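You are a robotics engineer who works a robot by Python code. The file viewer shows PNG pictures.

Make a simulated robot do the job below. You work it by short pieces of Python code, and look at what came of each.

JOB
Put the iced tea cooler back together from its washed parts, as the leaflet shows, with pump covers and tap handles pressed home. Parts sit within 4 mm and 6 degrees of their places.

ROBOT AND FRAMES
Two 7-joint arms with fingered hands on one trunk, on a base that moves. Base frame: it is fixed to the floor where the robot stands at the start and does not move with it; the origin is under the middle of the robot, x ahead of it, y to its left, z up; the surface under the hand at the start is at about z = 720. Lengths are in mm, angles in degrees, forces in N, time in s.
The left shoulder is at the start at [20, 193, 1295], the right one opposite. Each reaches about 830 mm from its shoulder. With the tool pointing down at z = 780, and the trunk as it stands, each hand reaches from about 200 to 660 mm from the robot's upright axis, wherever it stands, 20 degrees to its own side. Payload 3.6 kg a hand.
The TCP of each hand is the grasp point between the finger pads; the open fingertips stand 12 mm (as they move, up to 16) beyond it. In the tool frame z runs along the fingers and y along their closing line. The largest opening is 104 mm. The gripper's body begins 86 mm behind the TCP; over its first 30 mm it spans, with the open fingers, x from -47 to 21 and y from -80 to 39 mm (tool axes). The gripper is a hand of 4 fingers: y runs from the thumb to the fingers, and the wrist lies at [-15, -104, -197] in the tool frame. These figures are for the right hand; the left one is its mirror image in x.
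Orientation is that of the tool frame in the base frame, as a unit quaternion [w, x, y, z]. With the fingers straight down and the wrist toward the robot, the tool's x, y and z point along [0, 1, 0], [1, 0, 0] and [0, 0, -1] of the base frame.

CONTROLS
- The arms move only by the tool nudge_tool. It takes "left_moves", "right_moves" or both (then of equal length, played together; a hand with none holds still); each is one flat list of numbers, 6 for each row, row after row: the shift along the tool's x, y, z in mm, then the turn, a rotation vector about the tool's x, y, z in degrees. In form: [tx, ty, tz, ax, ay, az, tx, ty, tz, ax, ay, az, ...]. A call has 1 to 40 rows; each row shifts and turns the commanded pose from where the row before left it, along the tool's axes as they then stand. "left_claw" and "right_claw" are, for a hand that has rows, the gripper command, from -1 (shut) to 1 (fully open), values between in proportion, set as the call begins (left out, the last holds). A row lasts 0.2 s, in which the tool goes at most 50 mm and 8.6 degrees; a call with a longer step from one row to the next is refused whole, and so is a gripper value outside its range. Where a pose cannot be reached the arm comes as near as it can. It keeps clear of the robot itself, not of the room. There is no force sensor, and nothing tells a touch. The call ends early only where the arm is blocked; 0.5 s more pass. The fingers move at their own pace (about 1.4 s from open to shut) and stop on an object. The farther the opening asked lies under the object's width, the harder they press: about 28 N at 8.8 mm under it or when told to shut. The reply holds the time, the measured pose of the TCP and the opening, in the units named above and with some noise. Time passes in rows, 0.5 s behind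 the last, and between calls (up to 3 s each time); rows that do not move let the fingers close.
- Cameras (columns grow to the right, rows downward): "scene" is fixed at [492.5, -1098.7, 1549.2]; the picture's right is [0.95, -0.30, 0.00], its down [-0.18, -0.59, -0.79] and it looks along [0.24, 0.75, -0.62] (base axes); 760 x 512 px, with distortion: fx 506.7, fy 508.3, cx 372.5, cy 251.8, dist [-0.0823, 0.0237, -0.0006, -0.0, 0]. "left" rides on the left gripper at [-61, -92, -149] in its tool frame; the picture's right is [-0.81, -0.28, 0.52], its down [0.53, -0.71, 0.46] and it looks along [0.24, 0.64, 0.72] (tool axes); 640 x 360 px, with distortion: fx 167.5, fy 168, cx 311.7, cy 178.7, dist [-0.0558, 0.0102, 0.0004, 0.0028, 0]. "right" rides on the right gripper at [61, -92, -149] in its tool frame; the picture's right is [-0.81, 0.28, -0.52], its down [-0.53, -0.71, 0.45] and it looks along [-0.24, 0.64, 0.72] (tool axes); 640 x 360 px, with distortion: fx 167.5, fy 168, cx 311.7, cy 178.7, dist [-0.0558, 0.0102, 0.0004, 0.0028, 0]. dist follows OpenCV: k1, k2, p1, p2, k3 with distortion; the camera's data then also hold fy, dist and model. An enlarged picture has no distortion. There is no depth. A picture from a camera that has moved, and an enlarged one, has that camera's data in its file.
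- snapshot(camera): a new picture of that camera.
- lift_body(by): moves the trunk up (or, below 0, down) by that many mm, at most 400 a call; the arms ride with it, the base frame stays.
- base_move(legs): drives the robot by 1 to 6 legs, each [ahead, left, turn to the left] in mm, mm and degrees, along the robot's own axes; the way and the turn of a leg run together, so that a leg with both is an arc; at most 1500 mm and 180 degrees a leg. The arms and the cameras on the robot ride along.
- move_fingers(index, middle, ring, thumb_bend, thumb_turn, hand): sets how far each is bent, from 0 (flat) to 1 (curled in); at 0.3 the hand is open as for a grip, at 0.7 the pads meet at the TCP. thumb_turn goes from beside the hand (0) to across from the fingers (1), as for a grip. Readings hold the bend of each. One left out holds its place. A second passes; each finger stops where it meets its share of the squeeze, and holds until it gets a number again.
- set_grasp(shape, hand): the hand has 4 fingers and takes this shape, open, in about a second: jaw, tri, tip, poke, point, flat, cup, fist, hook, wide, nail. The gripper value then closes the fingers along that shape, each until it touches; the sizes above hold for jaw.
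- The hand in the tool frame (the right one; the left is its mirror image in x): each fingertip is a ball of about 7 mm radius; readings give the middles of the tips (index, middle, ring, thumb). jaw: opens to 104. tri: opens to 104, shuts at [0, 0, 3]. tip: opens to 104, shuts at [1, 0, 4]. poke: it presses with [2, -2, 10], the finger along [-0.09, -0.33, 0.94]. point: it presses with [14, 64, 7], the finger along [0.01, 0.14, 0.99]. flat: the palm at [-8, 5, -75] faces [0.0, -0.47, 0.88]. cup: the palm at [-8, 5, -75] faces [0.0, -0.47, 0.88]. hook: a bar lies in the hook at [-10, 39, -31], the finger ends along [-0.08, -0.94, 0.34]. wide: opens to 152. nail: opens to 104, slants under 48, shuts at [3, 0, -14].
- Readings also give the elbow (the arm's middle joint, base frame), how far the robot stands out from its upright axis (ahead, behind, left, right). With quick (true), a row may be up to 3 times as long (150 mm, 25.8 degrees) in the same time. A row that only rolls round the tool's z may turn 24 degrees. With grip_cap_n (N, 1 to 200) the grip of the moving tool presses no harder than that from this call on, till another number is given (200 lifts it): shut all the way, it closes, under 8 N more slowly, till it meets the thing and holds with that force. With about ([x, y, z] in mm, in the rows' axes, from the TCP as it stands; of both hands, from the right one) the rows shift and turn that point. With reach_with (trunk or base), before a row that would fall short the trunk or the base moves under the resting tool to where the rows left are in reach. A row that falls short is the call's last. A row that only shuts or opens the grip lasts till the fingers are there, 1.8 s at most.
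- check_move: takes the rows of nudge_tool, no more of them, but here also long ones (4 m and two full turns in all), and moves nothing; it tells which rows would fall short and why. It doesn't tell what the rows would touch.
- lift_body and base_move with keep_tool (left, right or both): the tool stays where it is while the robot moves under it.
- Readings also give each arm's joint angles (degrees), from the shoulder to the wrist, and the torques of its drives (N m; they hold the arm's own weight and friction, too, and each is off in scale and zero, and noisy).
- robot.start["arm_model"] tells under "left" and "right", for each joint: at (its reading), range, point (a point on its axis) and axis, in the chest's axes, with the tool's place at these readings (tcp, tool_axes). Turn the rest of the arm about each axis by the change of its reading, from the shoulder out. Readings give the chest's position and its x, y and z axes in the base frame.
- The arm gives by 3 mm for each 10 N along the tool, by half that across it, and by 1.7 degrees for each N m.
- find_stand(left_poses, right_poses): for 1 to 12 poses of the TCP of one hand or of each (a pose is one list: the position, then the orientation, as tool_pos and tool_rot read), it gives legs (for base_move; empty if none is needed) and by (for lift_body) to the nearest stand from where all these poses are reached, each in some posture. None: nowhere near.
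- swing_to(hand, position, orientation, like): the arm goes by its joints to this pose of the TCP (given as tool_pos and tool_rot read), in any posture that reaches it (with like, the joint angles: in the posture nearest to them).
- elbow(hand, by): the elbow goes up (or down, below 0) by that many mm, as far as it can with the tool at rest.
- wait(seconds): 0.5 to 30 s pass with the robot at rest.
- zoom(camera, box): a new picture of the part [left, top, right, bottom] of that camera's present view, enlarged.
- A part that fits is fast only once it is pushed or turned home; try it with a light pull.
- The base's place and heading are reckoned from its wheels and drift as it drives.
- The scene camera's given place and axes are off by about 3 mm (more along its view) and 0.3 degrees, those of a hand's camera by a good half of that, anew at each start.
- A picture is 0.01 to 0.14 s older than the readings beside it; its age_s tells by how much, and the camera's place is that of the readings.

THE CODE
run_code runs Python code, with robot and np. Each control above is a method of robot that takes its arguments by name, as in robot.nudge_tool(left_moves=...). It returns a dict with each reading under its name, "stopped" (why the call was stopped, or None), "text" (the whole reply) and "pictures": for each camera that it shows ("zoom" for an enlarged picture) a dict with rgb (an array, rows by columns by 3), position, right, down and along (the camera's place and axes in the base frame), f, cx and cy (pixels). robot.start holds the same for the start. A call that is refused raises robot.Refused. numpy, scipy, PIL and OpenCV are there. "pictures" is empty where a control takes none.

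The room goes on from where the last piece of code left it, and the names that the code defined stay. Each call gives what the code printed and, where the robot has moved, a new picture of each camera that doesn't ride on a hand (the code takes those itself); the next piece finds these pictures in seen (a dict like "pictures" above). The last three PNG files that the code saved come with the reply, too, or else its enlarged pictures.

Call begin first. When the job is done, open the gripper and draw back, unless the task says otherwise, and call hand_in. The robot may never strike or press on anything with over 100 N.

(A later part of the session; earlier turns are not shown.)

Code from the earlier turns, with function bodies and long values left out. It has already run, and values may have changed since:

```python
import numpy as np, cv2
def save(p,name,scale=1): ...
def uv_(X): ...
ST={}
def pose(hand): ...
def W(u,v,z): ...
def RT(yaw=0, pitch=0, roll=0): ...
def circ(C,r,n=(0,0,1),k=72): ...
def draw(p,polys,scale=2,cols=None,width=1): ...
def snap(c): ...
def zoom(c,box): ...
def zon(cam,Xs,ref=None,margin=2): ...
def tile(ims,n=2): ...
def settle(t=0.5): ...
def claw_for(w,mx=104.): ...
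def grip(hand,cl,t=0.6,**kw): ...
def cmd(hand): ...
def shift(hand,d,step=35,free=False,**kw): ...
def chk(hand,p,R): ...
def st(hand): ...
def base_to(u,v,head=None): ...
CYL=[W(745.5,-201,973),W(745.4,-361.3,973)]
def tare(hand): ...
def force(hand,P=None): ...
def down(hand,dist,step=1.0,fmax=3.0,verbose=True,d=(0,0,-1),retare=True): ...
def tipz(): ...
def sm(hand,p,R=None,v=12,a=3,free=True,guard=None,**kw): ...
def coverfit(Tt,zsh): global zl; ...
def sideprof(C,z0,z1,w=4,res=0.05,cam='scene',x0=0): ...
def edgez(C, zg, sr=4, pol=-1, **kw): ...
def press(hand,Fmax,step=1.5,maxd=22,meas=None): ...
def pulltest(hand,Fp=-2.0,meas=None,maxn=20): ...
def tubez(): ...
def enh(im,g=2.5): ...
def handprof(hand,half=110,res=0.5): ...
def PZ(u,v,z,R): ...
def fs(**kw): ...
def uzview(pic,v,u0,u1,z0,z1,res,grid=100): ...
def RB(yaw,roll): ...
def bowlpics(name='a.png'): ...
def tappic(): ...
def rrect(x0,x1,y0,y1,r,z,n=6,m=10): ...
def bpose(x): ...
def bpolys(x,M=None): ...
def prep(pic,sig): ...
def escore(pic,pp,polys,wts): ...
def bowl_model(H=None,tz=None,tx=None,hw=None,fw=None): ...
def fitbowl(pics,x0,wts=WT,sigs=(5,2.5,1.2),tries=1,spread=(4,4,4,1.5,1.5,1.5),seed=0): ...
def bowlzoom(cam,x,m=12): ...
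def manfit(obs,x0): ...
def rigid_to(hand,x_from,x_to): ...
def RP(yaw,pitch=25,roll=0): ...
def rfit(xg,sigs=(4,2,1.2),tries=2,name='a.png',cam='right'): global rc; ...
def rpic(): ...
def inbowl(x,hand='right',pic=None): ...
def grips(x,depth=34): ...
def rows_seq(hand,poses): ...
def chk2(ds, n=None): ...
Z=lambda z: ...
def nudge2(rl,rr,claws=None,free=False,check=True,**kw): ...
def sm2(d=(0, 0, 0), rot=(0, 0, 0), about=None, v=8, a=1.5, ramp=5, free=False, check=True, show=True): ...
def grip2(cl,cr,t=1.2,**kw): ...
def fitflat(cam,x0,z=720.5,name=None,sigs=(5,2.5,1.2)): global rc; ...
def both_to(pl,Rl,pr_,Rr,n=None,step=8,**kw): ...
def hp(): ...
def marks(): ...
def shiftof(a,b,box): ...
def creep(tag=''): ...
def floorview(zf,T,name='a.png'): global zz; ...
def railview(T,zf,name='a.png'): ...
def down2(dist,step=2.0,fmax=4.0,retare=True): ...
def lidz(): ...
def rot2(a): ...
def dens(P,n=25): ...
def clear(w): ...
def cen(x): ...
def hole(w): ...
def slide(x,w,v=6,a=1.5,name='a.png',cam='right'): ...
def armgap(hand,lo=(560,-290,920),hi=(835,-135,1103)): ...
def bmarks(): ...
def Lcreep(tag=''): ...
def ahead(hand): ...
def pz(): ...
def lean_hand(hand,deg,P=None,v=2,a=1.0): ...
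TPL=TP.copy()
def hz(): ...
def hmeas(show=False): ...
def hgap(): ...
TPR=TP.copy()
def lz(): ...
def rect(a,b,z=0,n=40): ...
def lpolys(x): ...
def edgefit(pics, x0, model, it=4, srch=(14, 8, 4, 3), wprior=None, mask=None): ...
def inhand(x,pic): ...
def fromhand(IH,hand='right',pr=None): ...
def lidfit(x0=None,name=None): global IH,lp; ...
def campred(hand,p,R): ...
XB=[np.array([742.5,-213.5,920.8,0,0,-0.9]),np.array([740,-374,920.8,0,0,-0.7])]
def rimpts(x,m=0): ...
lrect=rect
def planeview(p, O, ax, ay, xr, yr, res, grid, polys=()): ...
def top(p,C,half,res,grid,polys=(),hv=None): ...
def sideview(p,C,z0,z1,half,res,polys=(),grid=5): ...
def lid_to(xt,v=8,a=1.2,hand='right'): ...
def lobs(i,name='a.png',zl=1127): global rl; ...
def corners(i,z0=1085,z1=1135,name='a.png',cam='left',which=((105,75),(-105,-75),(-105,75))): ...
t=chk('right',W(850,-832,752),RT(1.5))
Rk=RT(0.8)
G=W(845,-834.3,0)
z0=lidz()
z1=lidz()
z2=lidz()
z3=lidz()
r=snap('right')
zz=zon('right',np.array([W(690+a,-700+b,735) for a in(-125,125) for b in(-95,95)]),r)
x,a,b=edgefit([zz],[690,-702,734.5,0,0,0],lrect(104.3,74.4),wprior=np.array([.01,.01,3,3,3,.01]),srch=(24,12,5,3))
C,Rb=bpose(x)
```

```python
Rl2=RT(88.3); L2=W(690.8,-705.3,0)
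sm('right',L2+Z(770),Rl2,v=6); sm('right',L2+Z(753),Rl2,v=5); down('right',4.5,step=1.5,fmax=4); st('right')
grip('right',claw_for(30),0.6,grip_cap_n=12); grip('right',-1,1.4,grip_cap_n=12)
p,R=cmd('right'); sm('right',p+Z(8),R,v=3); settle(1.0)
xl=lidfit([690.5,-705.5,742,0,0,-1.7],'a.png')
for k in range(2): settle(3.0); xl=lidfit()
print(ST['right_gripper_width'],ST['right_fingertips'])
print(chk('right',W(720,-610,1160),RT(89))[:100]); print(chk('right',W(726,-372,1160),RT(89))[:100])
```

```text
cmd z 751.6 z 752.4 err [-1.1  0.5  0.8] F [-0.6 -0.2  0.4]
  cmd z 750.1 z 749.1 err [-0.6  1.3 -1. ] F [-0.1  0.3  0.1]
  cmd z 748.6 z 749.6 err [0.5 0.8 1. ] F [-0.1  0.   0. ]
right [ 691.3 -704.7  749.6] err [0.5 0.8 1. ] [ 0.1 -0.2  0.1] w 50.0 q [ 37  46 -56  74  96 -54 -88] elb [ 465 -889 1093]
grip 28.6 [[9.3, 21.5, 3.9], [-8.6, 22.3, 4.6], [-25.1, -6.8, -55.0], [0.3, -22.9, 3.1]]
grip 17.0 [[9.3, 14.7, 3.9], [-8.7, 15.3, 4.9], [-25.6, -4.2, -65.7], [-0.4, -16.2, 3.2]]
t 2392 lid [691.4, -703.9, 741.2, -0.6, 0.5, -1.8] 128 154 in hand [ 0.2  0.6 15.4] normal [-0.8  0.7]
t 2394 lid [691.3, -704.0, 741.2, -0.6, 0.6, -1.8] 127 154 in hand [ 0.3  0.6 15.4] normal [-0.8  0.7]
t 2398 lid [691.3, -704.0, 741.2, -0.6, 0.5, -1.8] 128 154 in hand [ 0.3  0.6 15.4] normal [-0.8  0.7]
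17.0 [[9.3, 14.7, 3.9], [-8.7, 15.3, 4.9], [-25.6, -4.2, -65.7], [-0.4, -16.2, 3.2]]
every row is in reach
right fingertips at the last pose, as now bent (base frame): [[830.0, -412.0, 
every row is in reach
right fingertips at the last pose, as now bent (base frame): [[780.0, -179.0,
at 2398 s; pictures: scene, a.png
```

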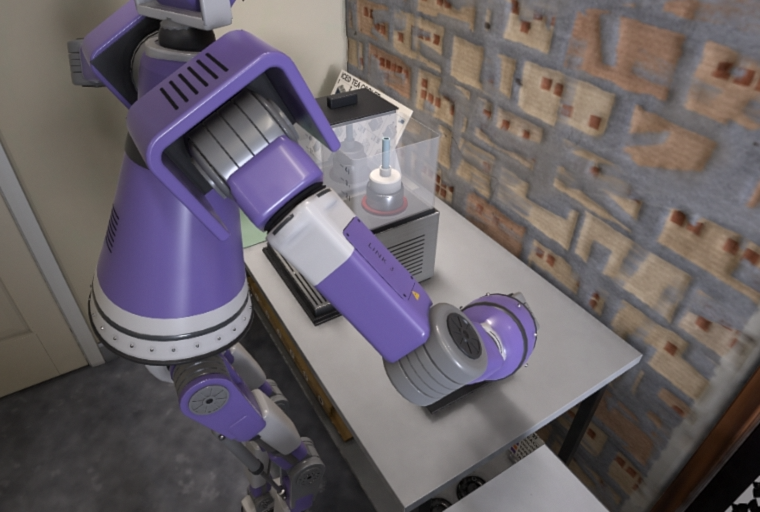

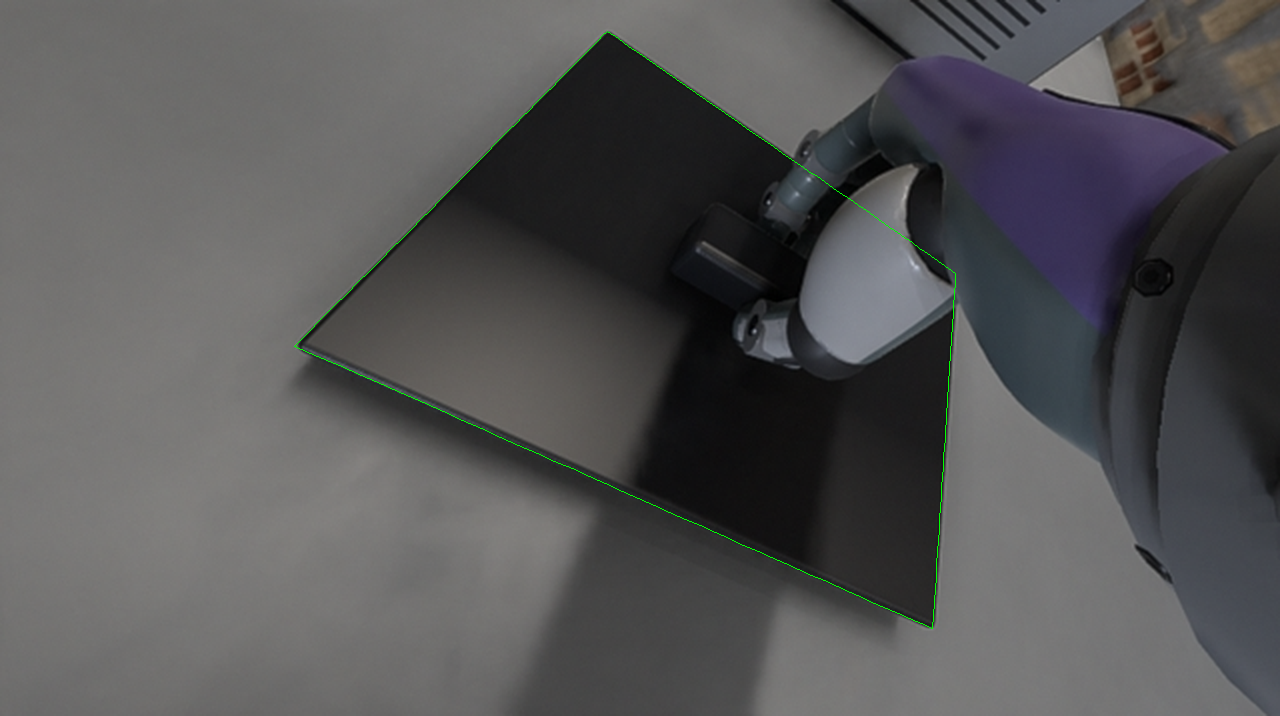

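```python
sm('right',W(700,-680,900),RT(89),v=11,a=2); xl=lidfit(); st('right')
sm('right',W(720,-600,1160),RT(89),v=11,a=2); xl=lidfit(); st('right')
rr=zon('right',np.array([W(u,v,1101) for u in (605,800) for v in (-460,-200)]),margin=4); e=dict(rr); e['rgb']=enh(rr['rgb'],2); print('cam',uv_(rr['position']))
save(top(e,W(727,-340,1100.5),125,0.28,10,hv=125),'c.png')
corners(1,1085,1122)
```

```text
t 2402 lid [699.4, -680.8, 883.8, -0.8, 2.0, -0.7] 117 153 in hand [ 0.1  0.7 15.1] normal [-1.9  1.1]
right [ 699.9 -680.8  899.6] err [-0.1 -0.7 -0.4] [ 0.1  0.1 -0.1] w 17.2 q [ 46  57 -54 100  94 -62 -64] elb [ 467 -932 1152]
t 2408 lid [717.3, -601.5, 1143.6, -0.3, 2.4, -1.4] 135 157 in hand [ 0.5  0.6 15.6] normal [-2.2  0.5]
right [ 718.4 -600.8 1160.5] err [-1.5 -0.7  0.5] [ 0.1  0.1 -0.1] w 15.2 q [ 78  48 -47 111 103 -86 -30] elb [ 562 -899 1224]
cam [ 657.3 -694.1 1312.4]
[[-0.71, -0.7], [-0.97, -0.25], [-0.94, -0.35]]
at 2408 s; pictures: scene, c.png, a.png
```

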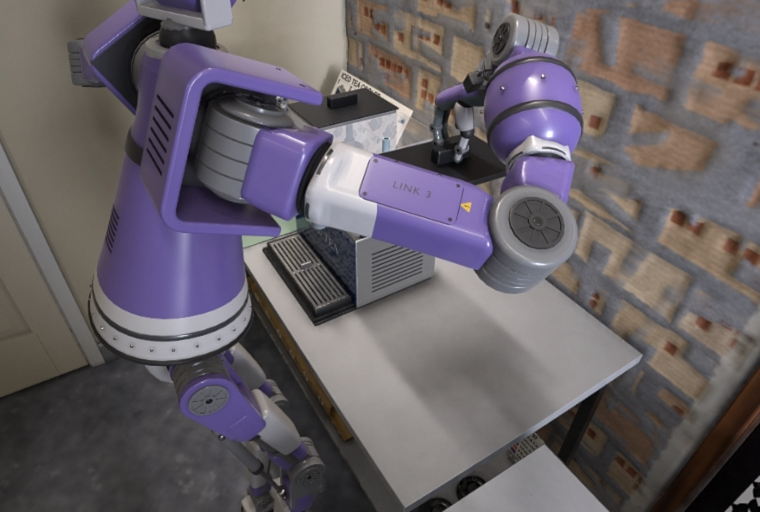

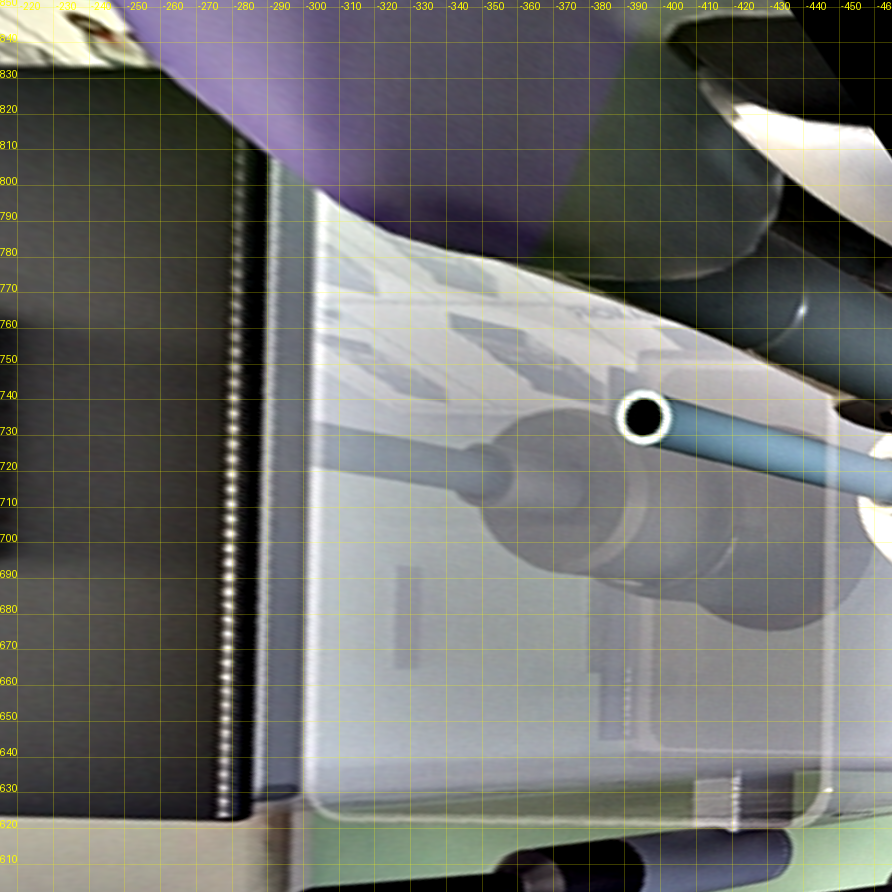

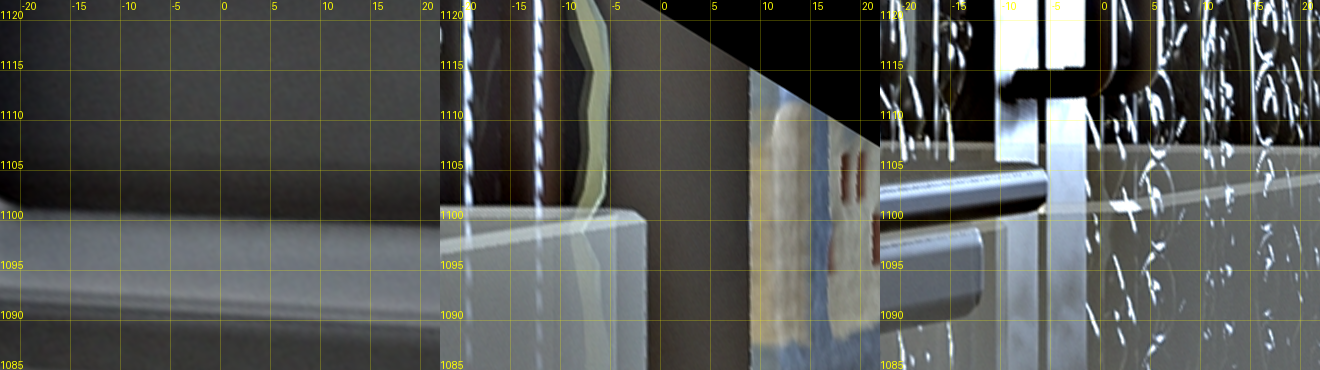

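```python
lid_to([725.3,-373.5,1146,0,0,-1.0],v=10); xl=lidfit(); st('right')
lid_to([725.3,-373.5,1120,0,0,-1.0],v=4); xl=lidfit(name='c.png'); st('right')
XB[1]=np.array([740.8,-373.8,920.8,0,0,-1.0])
corners(1,1088,1128,which=((-105,-75),(-105,75)))
def redge(i,name='b.png'):
    C,Rb=bpose(XB[i]); v0=uv_(C)[1]-75
    e=zon('right',np.array([W(u,v,1101) for u in (610,845) for v in (v0-20,v0+20)])); e['rgb']=enh(e['rgb'],2); print('cam',uv_(e['position']))
    save(np.rot90(top(e,W(727,v0,1100.5),122,0.18,5,hv=20)).copy(),name)
redge(1)
```

```text
t 2414 lid [730.8, -377.0, 1166.8, 1.7, 11.3, -0.5] 91 132 in hand [-6.7 -1.5 -3.8] normal [-13.5  -1. ]
right [ 725.2 -374.6 1162.6] err [ 0.  -0.4  1. ] [ 0.  -0.1 -0.4] w 15.7 q [ 86  13 -61  98  83 -79 -11] elb [ 652 -728 1237]
t 2417 lid [722.4, -374.7, 1124.6, -5.4, -2.1, -0.9] 87 129 in hand [-2.9 -3.  -2.3] normal [-11.5   5.3]
right [ 722.  -372.1 1123. ] err [ 2.2 -0.1  8.3] [ 0.7 -0.1 -0.3] w 16.3 q [ 84  16 -67 109  68 -74  -6] elb [ 645 -742 1216]
[[-0.97, -0.25], [-0.94, -0.35]]
cam [ 623.2 -460.8 1256.6]
at 2417 s; pictures: scene, c.png, a.png, b.png
```

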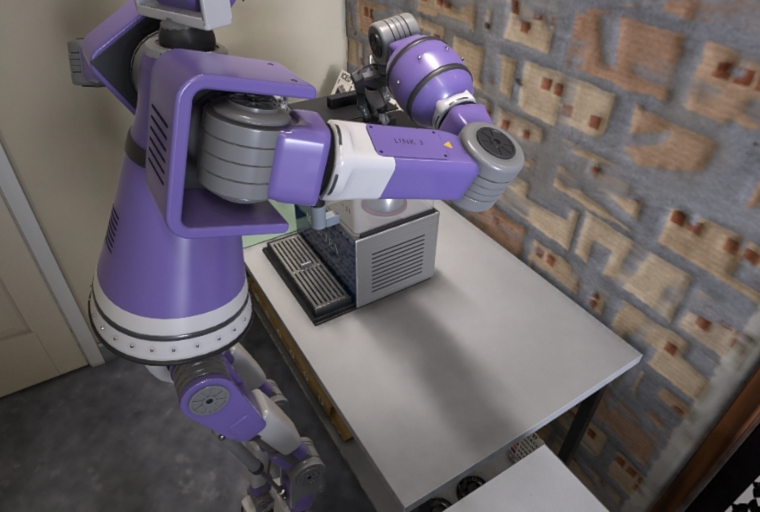

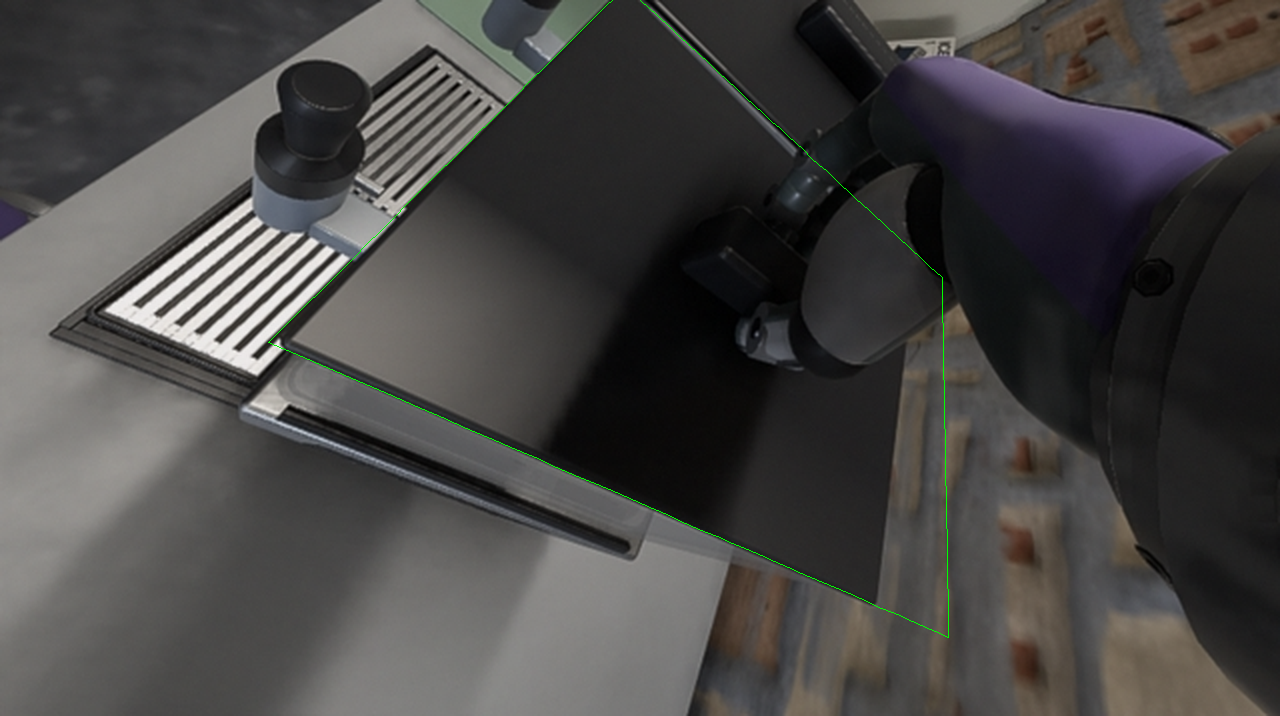

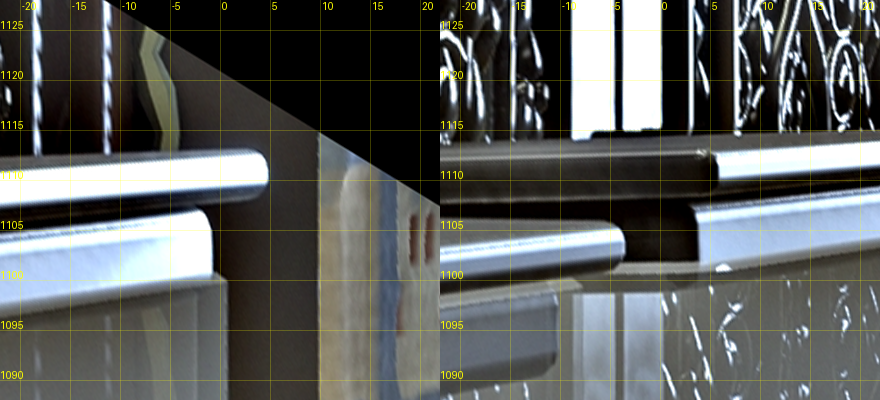

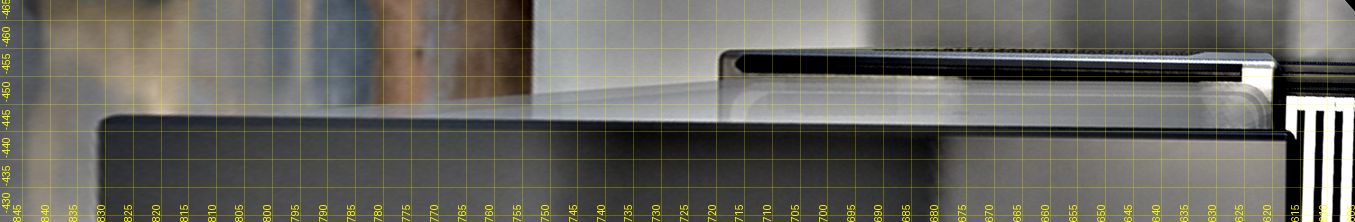

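```python
p,R=cmd('right'); pm,Rm=pose('right'); print(uv_(p),uv_(pm),np.round(uv_(R[:,2]*57.3),1))
shift('right',(pm-p)*0.85,step=1.2,check=False); st('right'); print(ST['right_gripper_width'],ST['right_fingertips'])
lp=zoom('right',[140,100,400,340]); save(enh(lp['rgb'],1.6),'a.png',2)
rl=zon('left',np.array([W(u,v,z_) for u in (610,840) for v in (-455,-290) for z_ in (1085,1135)]),margin=4); save(enh(rl['rgb'],1.6),'b.png',2)
```

```text
[ 719.8 -372.  1114.7] [ 722.  -372.1 1123. ] [ 13.4  -1.4 -55.7]
right [ 721.3 -371.5 1123.4] err [-0.4  0.6  1.6] [ 0.2 -0.1 -0.2] w 15.3 q [ 84  16 -67 108  69 -75  -6] elb [ 646 -740 1218]
15.3 [[9.3, 14.1, 3.3], [-8.8, 14.3, 4.8], [-25.6, -4.2, -65.7], [-1.4, -16.8, 3.2]]
at 2419 s; pictures: scene, a.png, b.png
```

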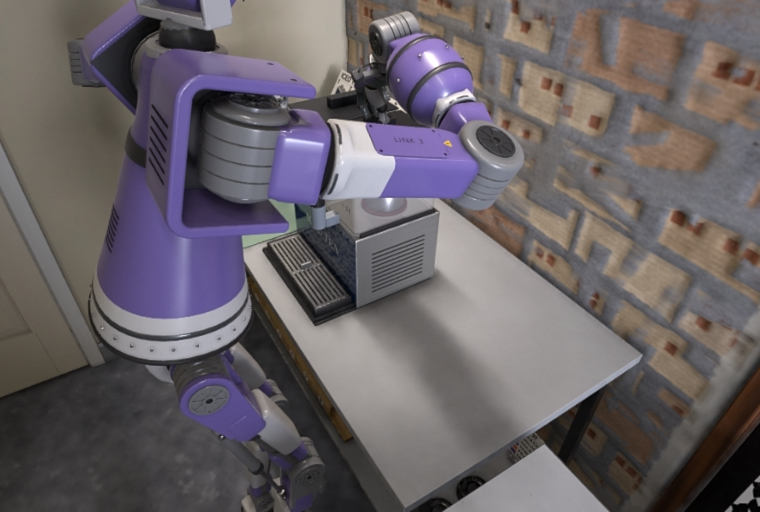

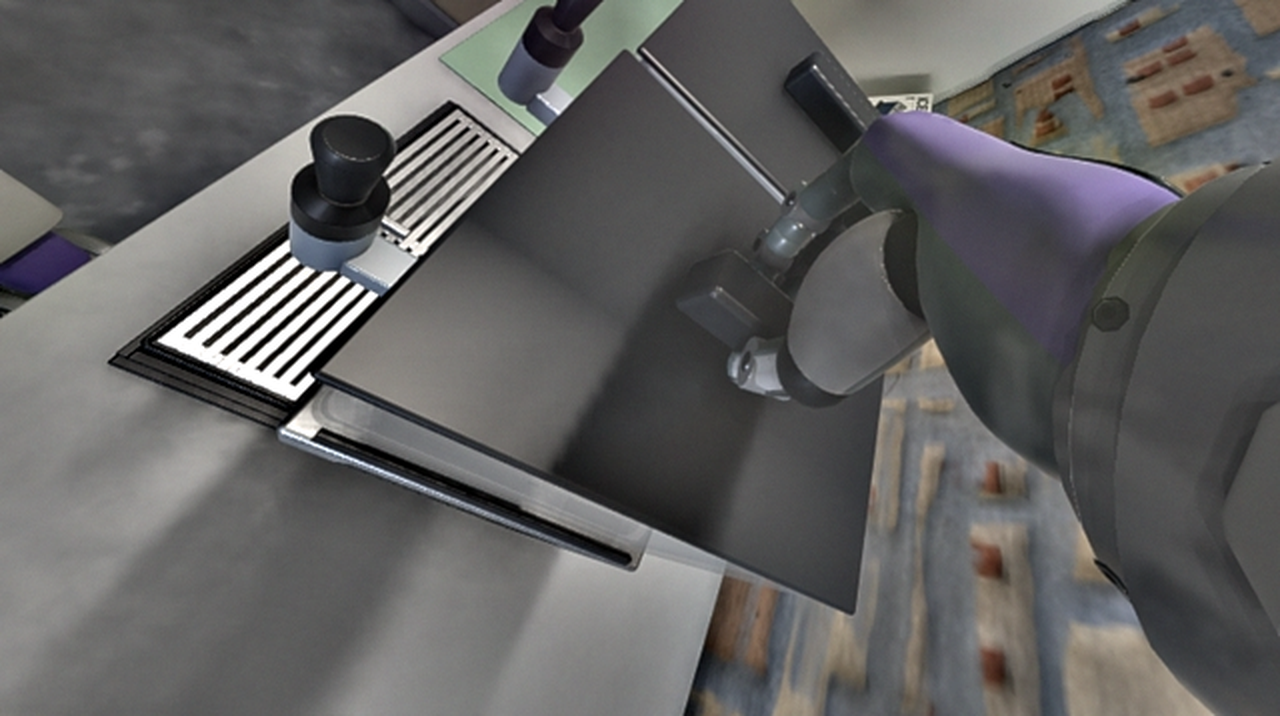

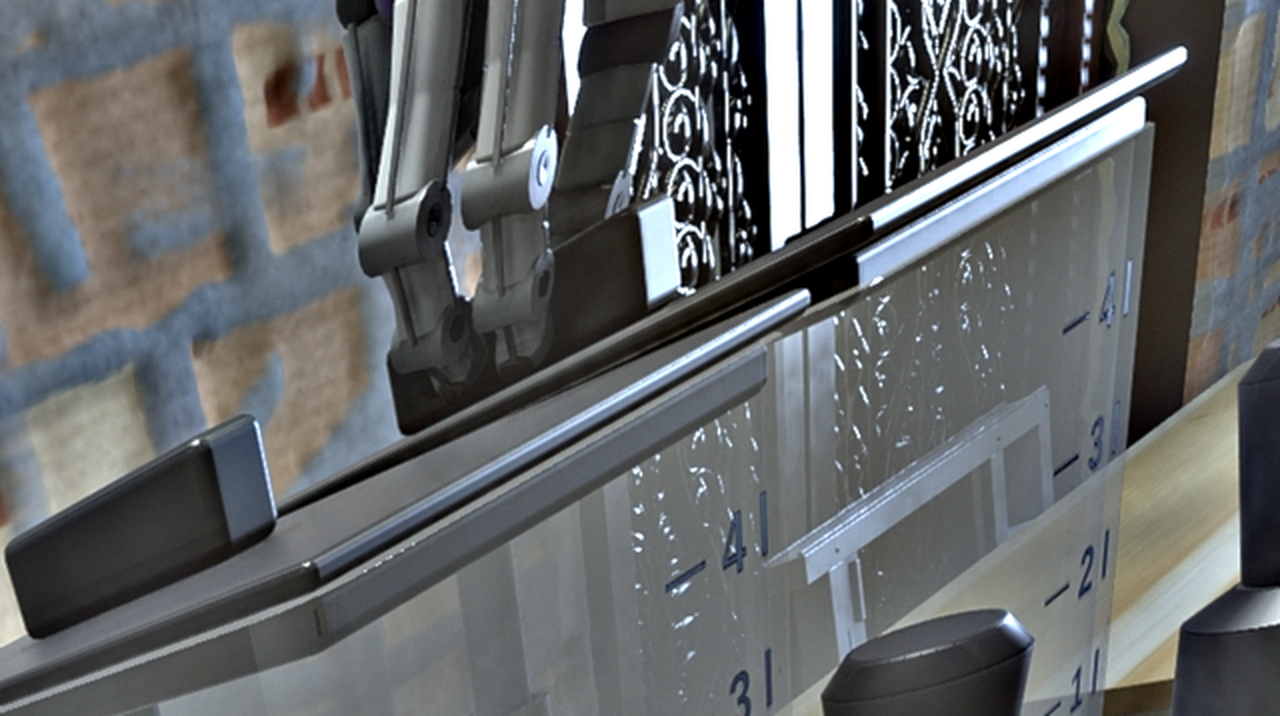

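```python
shift('right',Z(2.5),step=0.8,check=False); tare('right')
shift('right',W(2.2,0,0),step=0.7,check=False); print(uv_(force('right')))
corners(1,1088,1122,which=((-105,-75),(-105,75)),name='b.png')
for k in range(7):
    shift('right',Z(-1.2),step=0.6,check=False); F=force('right'); print('cmd %.1f z %.1f'%(cmd('right')[0][2],pose('right')[0][2]),uv_(F))
    if F[2]>3.5: break
corners(1,1088,1122,which=((-105,-75),(-105,75)))
```

```text
[-1.6 -0.6 -0.1]
[[-0.97, -0.25], [-0.94, -0.35]]
cmd 1123.1 z 1122.9 [-2.3 -1.5 -1.1]
cmd 1121.9 z 1121.4 [-1.3  1.2 -1.5]
cmd 1120.7 z 1120.5 [-2.5 -3.5  1.4]
cmd 1119.5 z 1119.2 [-1.7 -2.1  3.2]
cmd 1118.3 z 1119.1 [-0.7 -1.4  2.1]
cmd 1117.1 z 1119.0 [-2.3 -1.7  4.8]
[[-0.97, -0.25], [-0.94, -0.35]]
at 2426 s; pictures: scene, b.png, a.png
```

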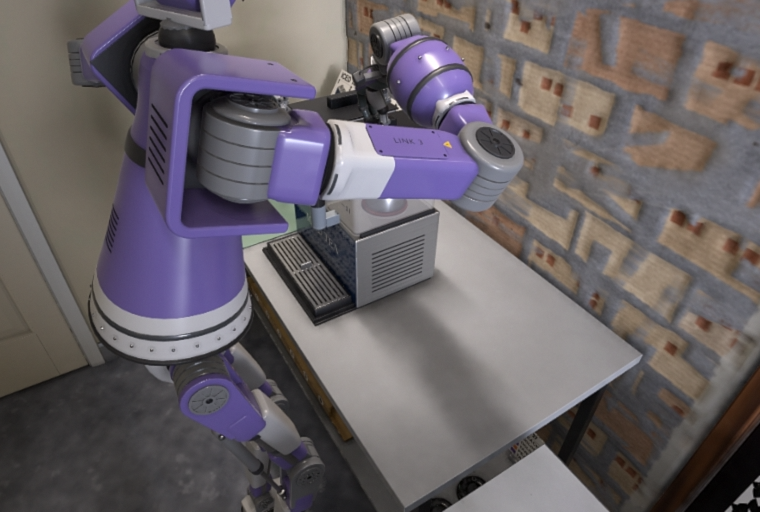

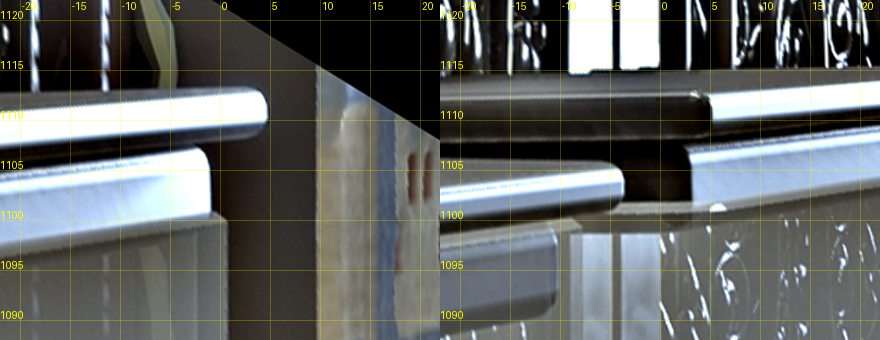

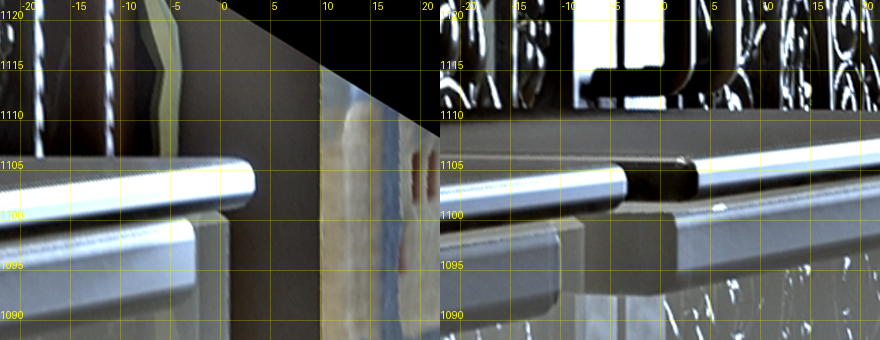

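```python
for k in range(4):
    shift('right',Z(-1.2),step=0.6,check=False); F=force('right'); print('cmd %.1f z %.1f'%(cmd('right')[0][2],pose('right')[0][2]),uv_(F))
    if F[2]>8.5: break
p,R=cmd('right'); shift('right',(pose('right')[0]-p)*0.85,step=0.8,check=False)
grip('right',claw_for(26),0.6); grip('right',claw_for(50),0.6)
p,R=cmd('right'); sm('right',p+Z(60),R,v=7)
corners(1,1088,1122,which=((-105,-75),(-105,75)))
sm('right',W(740,-400,1260),RT(89),v=12,a=3); st('right')
save(enh(snap('right')['rgb'],1.4),'b.png',2)
```

```text
cmd 1115.9 z 1118.9 [-1.7 -2.3  6.7]
cmd 1114.7 z 1118.8 [-1.9 -2.   8.4]
cmd 1113.5 z 1118.7 [-2.8 -2.7 11. ]
grip 25.2 [[8.0, 18.1, 2.5], [-8.9, 19.9, 4.4], [-25.6, -4.2, -65.7], [-2.3, -22.4, 3.4]]
grip 50.6 [[9.2, 33.5, 3.3], [-9.2, 32.5, 4.5], [-25.2, -7.6, -54.4], [0.0, -32.7, 2.3]]
[[-0.97, -0.25], [-0.94, -0.35]]
right [ 738.9 -400.  1259.6] err [-1.   0.  -0.4] [-0.1 -0.4 -0.1] w 49.8 q [ 97  12 -54  89  93 -89 -12] elb [ 659 -725 1291]
at 2439 s; pictures: scene, a.png, b.png
```

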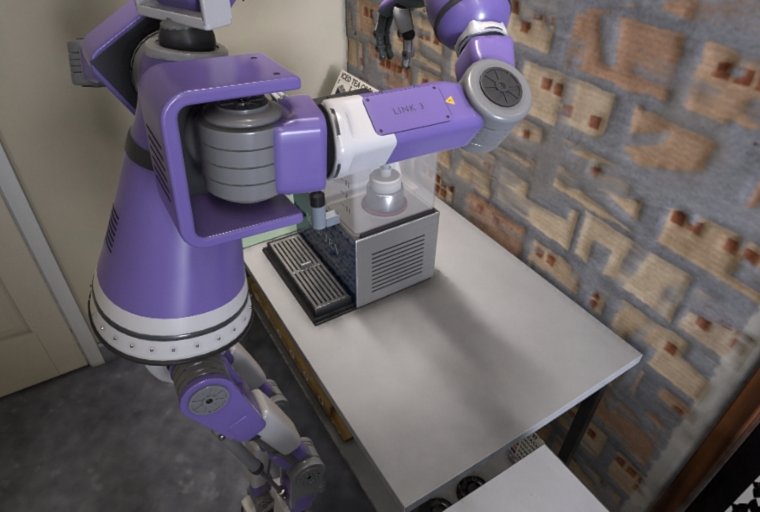

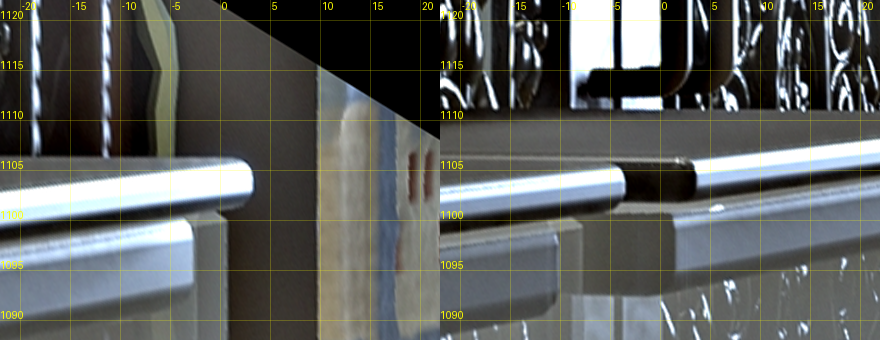

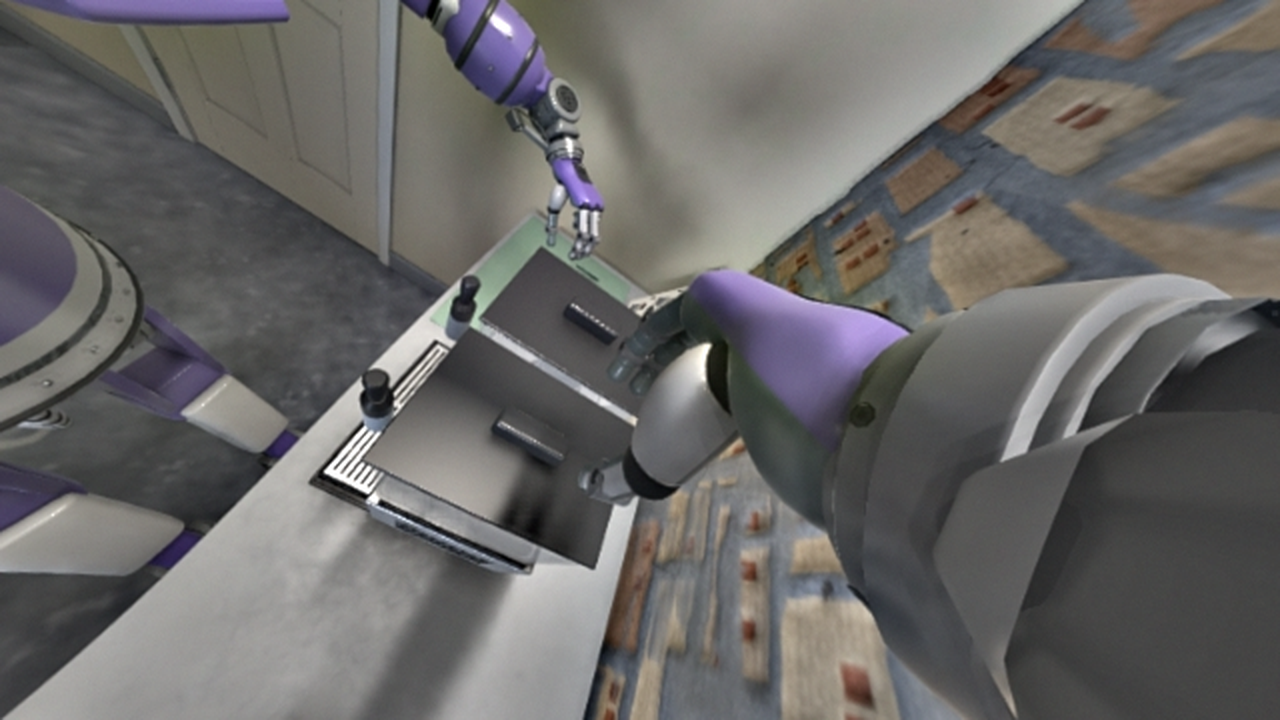

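```python
sm('right',W(720,-640,1200),RT(70),v=20,a=4); sm('right',W(700,-740,1000),RT(45),v=18,a=4); st('right')
base_to(150,-420); print(ST['stopped']); st('left'); st('right')
print(chk('right',W(560,-680,960),RT(50,30))[:150])
z=zoom('scene',[250,70,470,330]); save(z['rgb'],'a.png',1.6)
```

```text
right [ 700.8 -739.1 1000.9] err [0.8 0.8 0.8] [ 0.1 -0.4  0. ] w 49.8 q [ 42  81 -47 123  78 -44  -6] elb [ 402 -988 1245]
base [ 149.4 -420.1] 13.5
None
left [ 458.2   74.  1014.1] err [0.2 1.4 0.1] [ 0.  -0.5  0.3] w 41.5 q [ 129  114 -132   86  148  -54  -78] elb [  84   66 1232]
right [ 522.8 -668.8 1000.1] err [0.8 0.8 0.8] [ 0.1 -0.4  0. ] w 49.8 q [ 42  80 -47 123  79 -45  -7] elb [ 223 -917 1247]
every row is in reach
right fingertips at the last pose, as now bent (base frame): [[710.0, -498.0, 973.0], [725.0, -506.0, 973.0], [711.0, -570.0, 10
at 2449 s; pictures: scene, a.png
```

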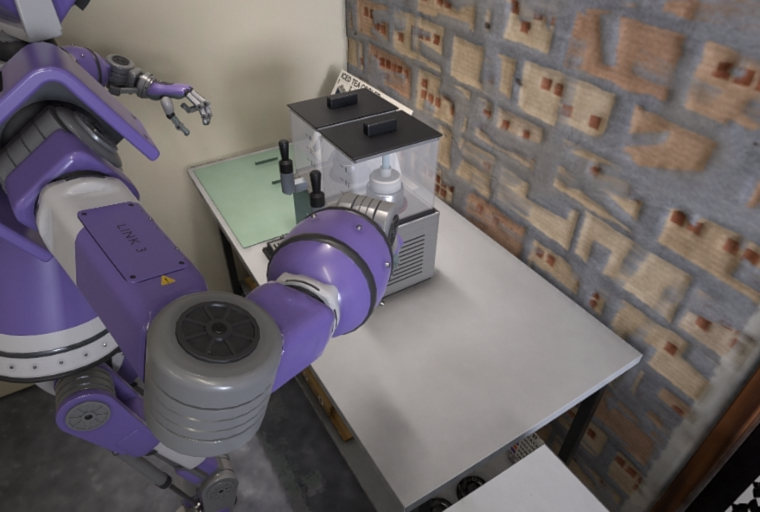

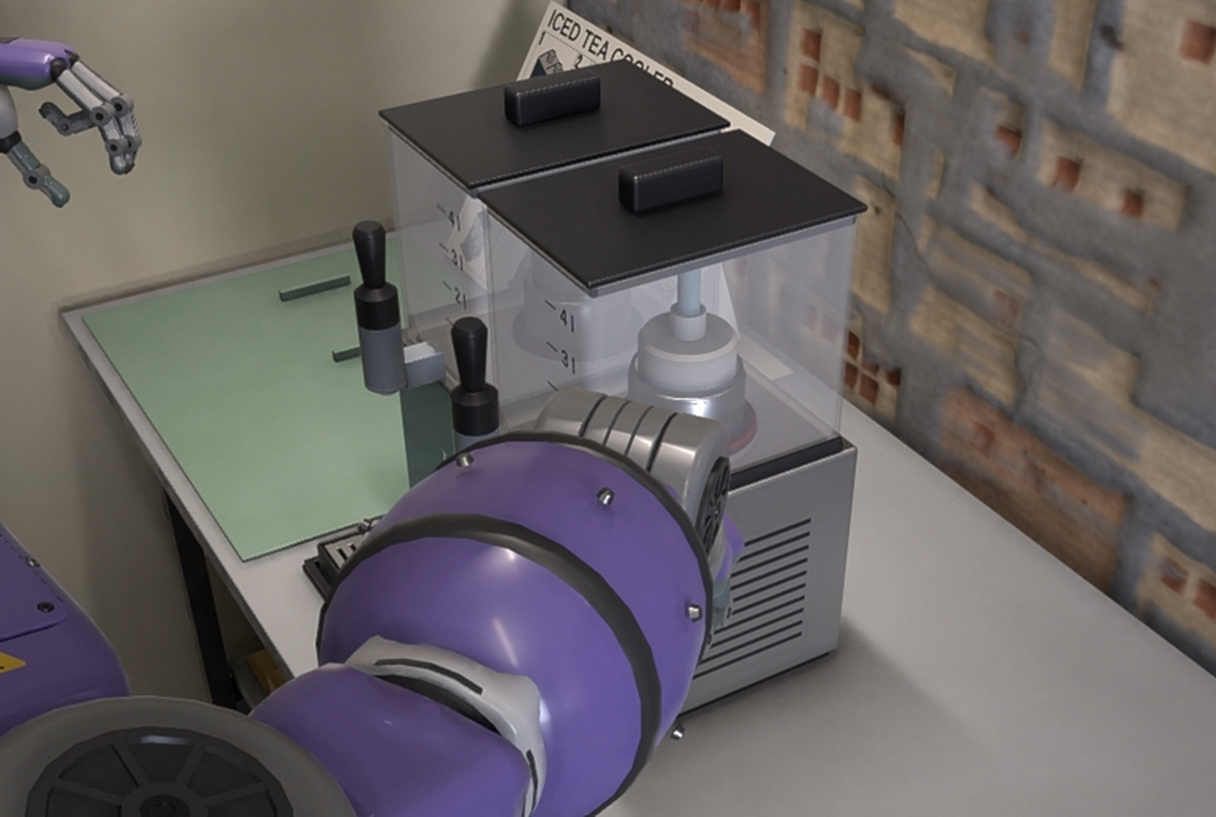

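```python
t=chk('right',W(540,-620,960),RT(45,30)); print(t[:100])
sm('right',W(540,-620,960),RT(45,30),v=12,a=4); st('right')
r=snap('right'); save(enh(r['rgb'],1.3),'c.png',2)
zz=zon('right',np.array([W(u,v,z_) for u in (555,845) for v in (-460,-190) for z_ in (905,1130)]),r); save(enh(zz['rgb'],1.3),'a.png',2)
base_to(20,-300); print(ST['stopped']); st('right'); st('left')
z=zoom('scene',[240,70,470,340]); save(z['rgb'],'b.png',1.6)
```

```text
every row is in reach
right fingertips at the last pose, as now bent (base frame): [[679.0, -445.0, 
right [ 541.7 -618.2  961.9] err [1.3 1.3 1.4] [ 0.1 -0.2  0.1] w 50.0 q [  9  73 -31 117 121  -8 -66] elb [ 193 -906 1190]
base [  23.1 -296.5] 13.4
None
right [ 414.1 -500.3  961.4] err [1.3 1.3 1.4] [ 0.1 -0.2  0.1] w 50.0 q [  9  73 -31 117 121  -8 -66] elb [  63 -787 1185]
left [ 334.9  192.8 1014.6] err [0.7 1.1 0.1] [ 0.  -0.5  0.3] w 41.5 q [ 129  114 -132   86  148  -54  -78] elb [ -44  188 1229]
at 2454 s; pictures: scene, c.png, a.png, b.png
```

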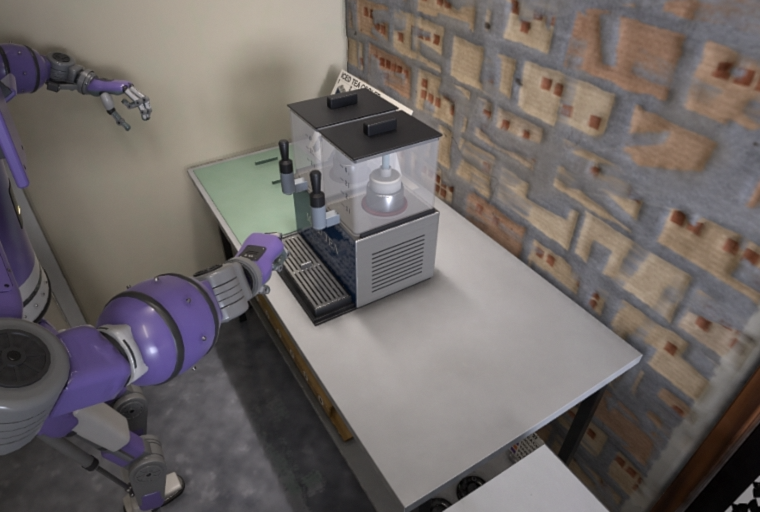

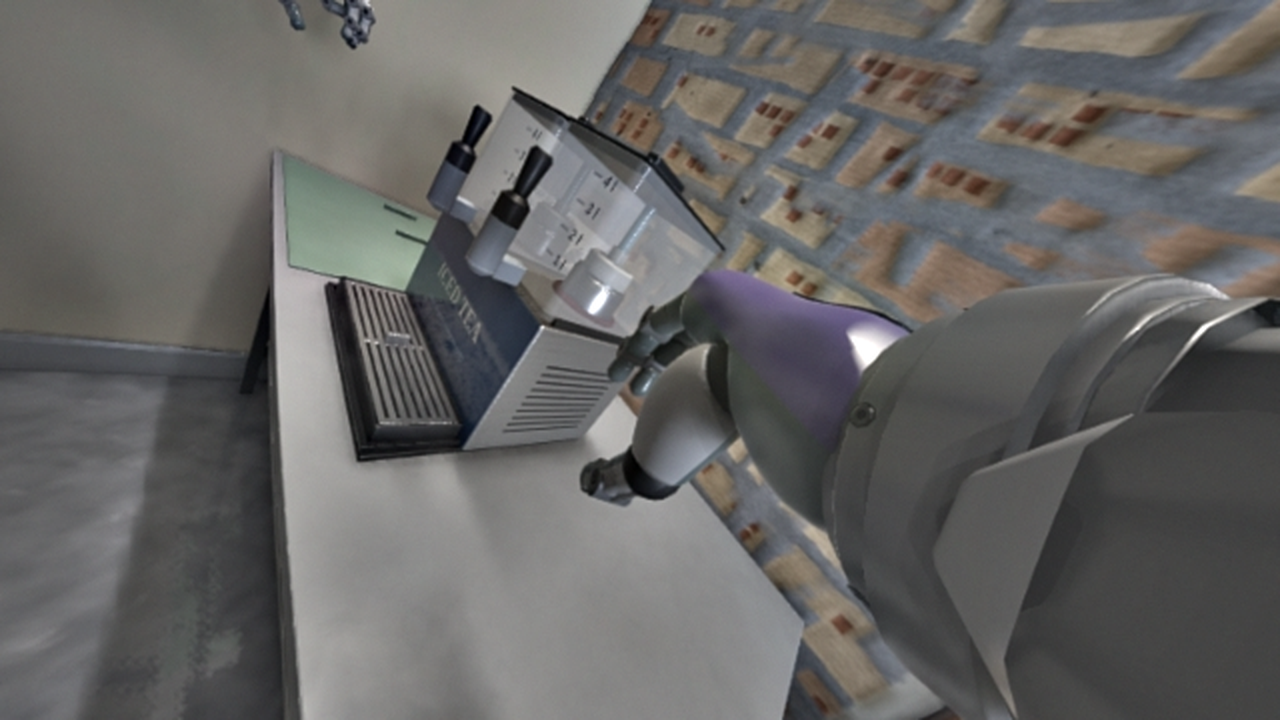

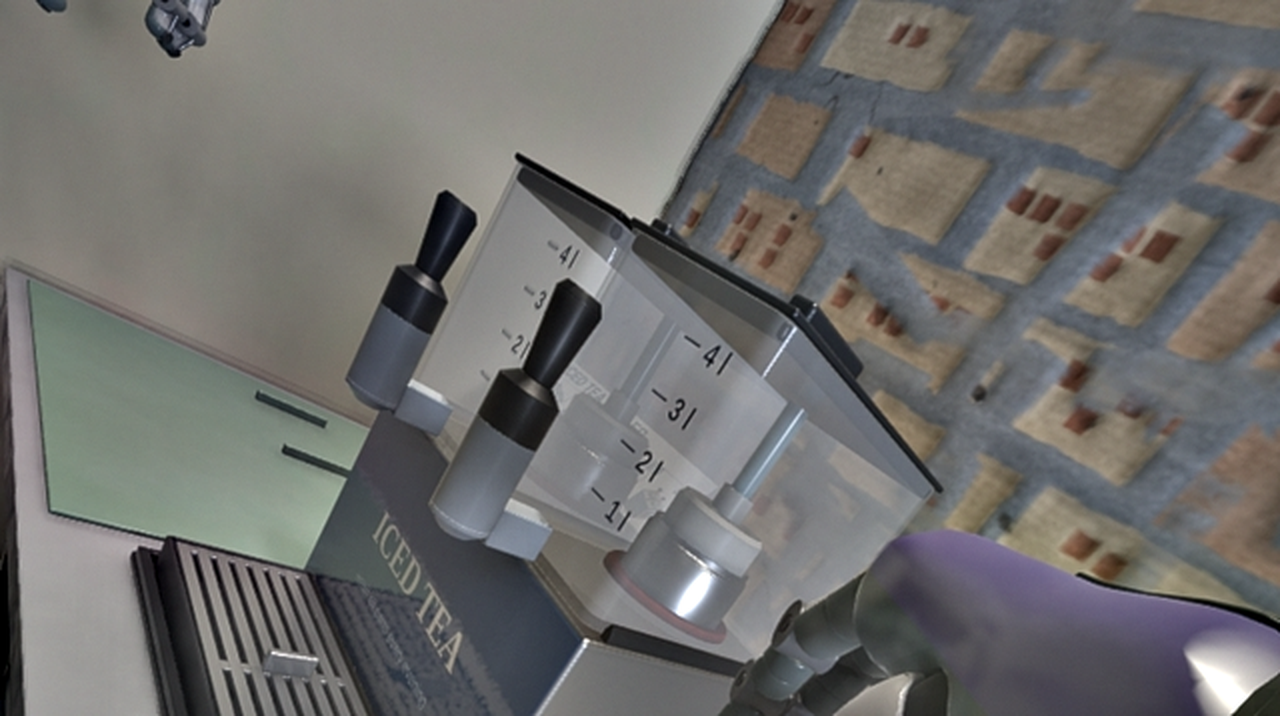

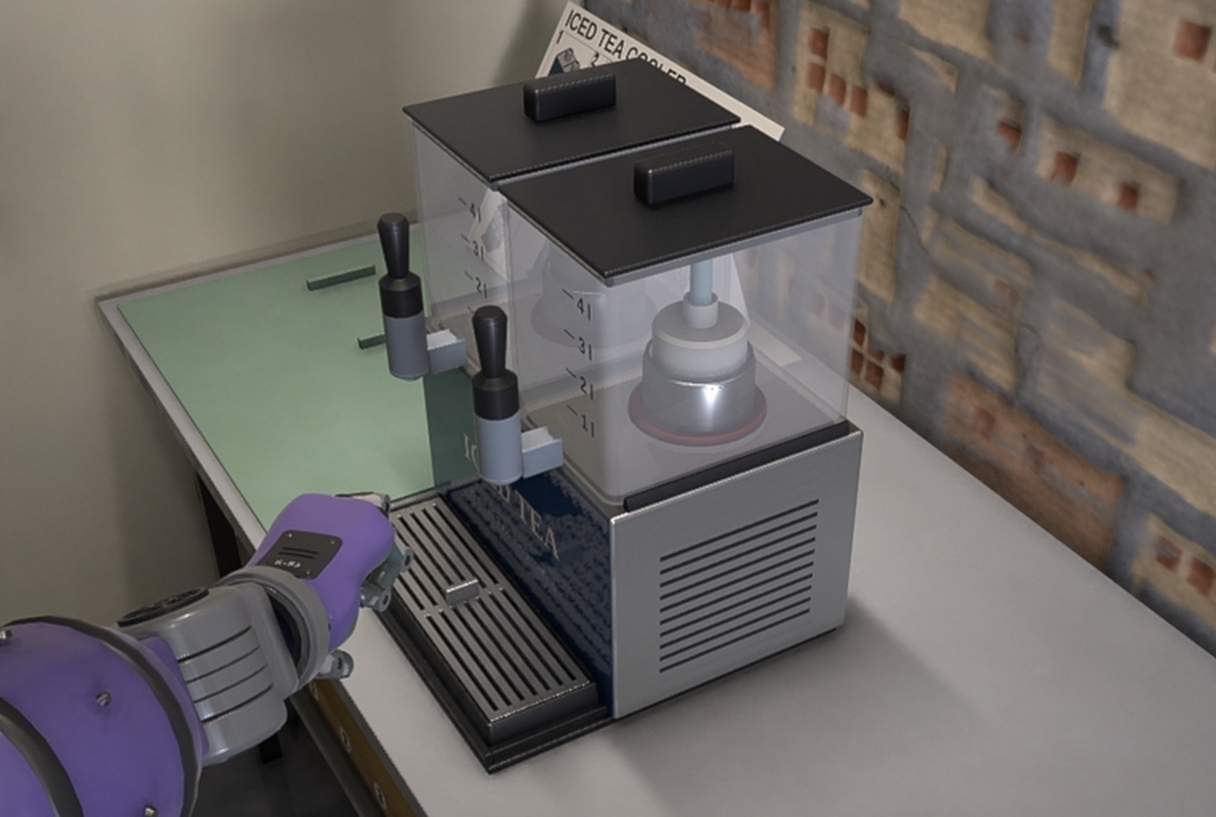

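```python
ims=[]
for T_ in (TPL,TPR):
    zz=zon('scene',np.vstack([circ(np.r_[T_[:2],925],22),circ(np.r_[T_[:2],1068],22)])); zz['rgb']=(255*(zz['rgb']/255.)**0.6).astype(np.uint8)
    ims.append(sideview(zz,T_,925,1070,24,0.18)[0])
for i in (0,1):
    C=CYL[i]; zz=zon('scene',np.vstack([circ(np.r_[C[:2],915],60),circ(np.r_[C[:2],1060],60)])); zz['rgb']=enh(zz['rgb'],1.5)
    ims.append(cv2.resize(sideview(zz,C,890,1080,62,0.236,grid=10)[0],(525,ims[0].shape[0])))
save(np.hstack(ims),'a.png')
grip2(1,1)
base_to(-40,-300); st('left'); st('right')
z=zoom('scene',[250,215,380,335]); save(z['rgb'],'b.png',1.3)
```

```text
L 97.7 [[-9.3, 57.8, 2.3], [7.4, 58.8, 3.5], [25.0, -6.7, -56.3], [0.0, -60.0, 0.7]] 
R 97.2 [[8.4, 56.6, 2.6], [-9.1, 59.4, 3.9], [-25.2, -7.6, -54.4], [0.4, -59.2, 2.1]]
base [ -38.4 -303. ] 13.4
left [ 274.4  189.4 1014.3] err [0.5 1.4 0.1] [ 0.1 -0.7  0.5] w 97.7 q [ 129  114 -132   86  148  -54  -78] elb [-103  184 1230]
right [ 351.2 -503.8  961.8] err [1.1 1.7 1.6] [ 0.1 -0.2  0.1] w 97.2 q [  9  73 -31 117 121  -8 -66] elb [   2 -787 1191]
at 2463 s; pictures: scene, a.png, b.png
```

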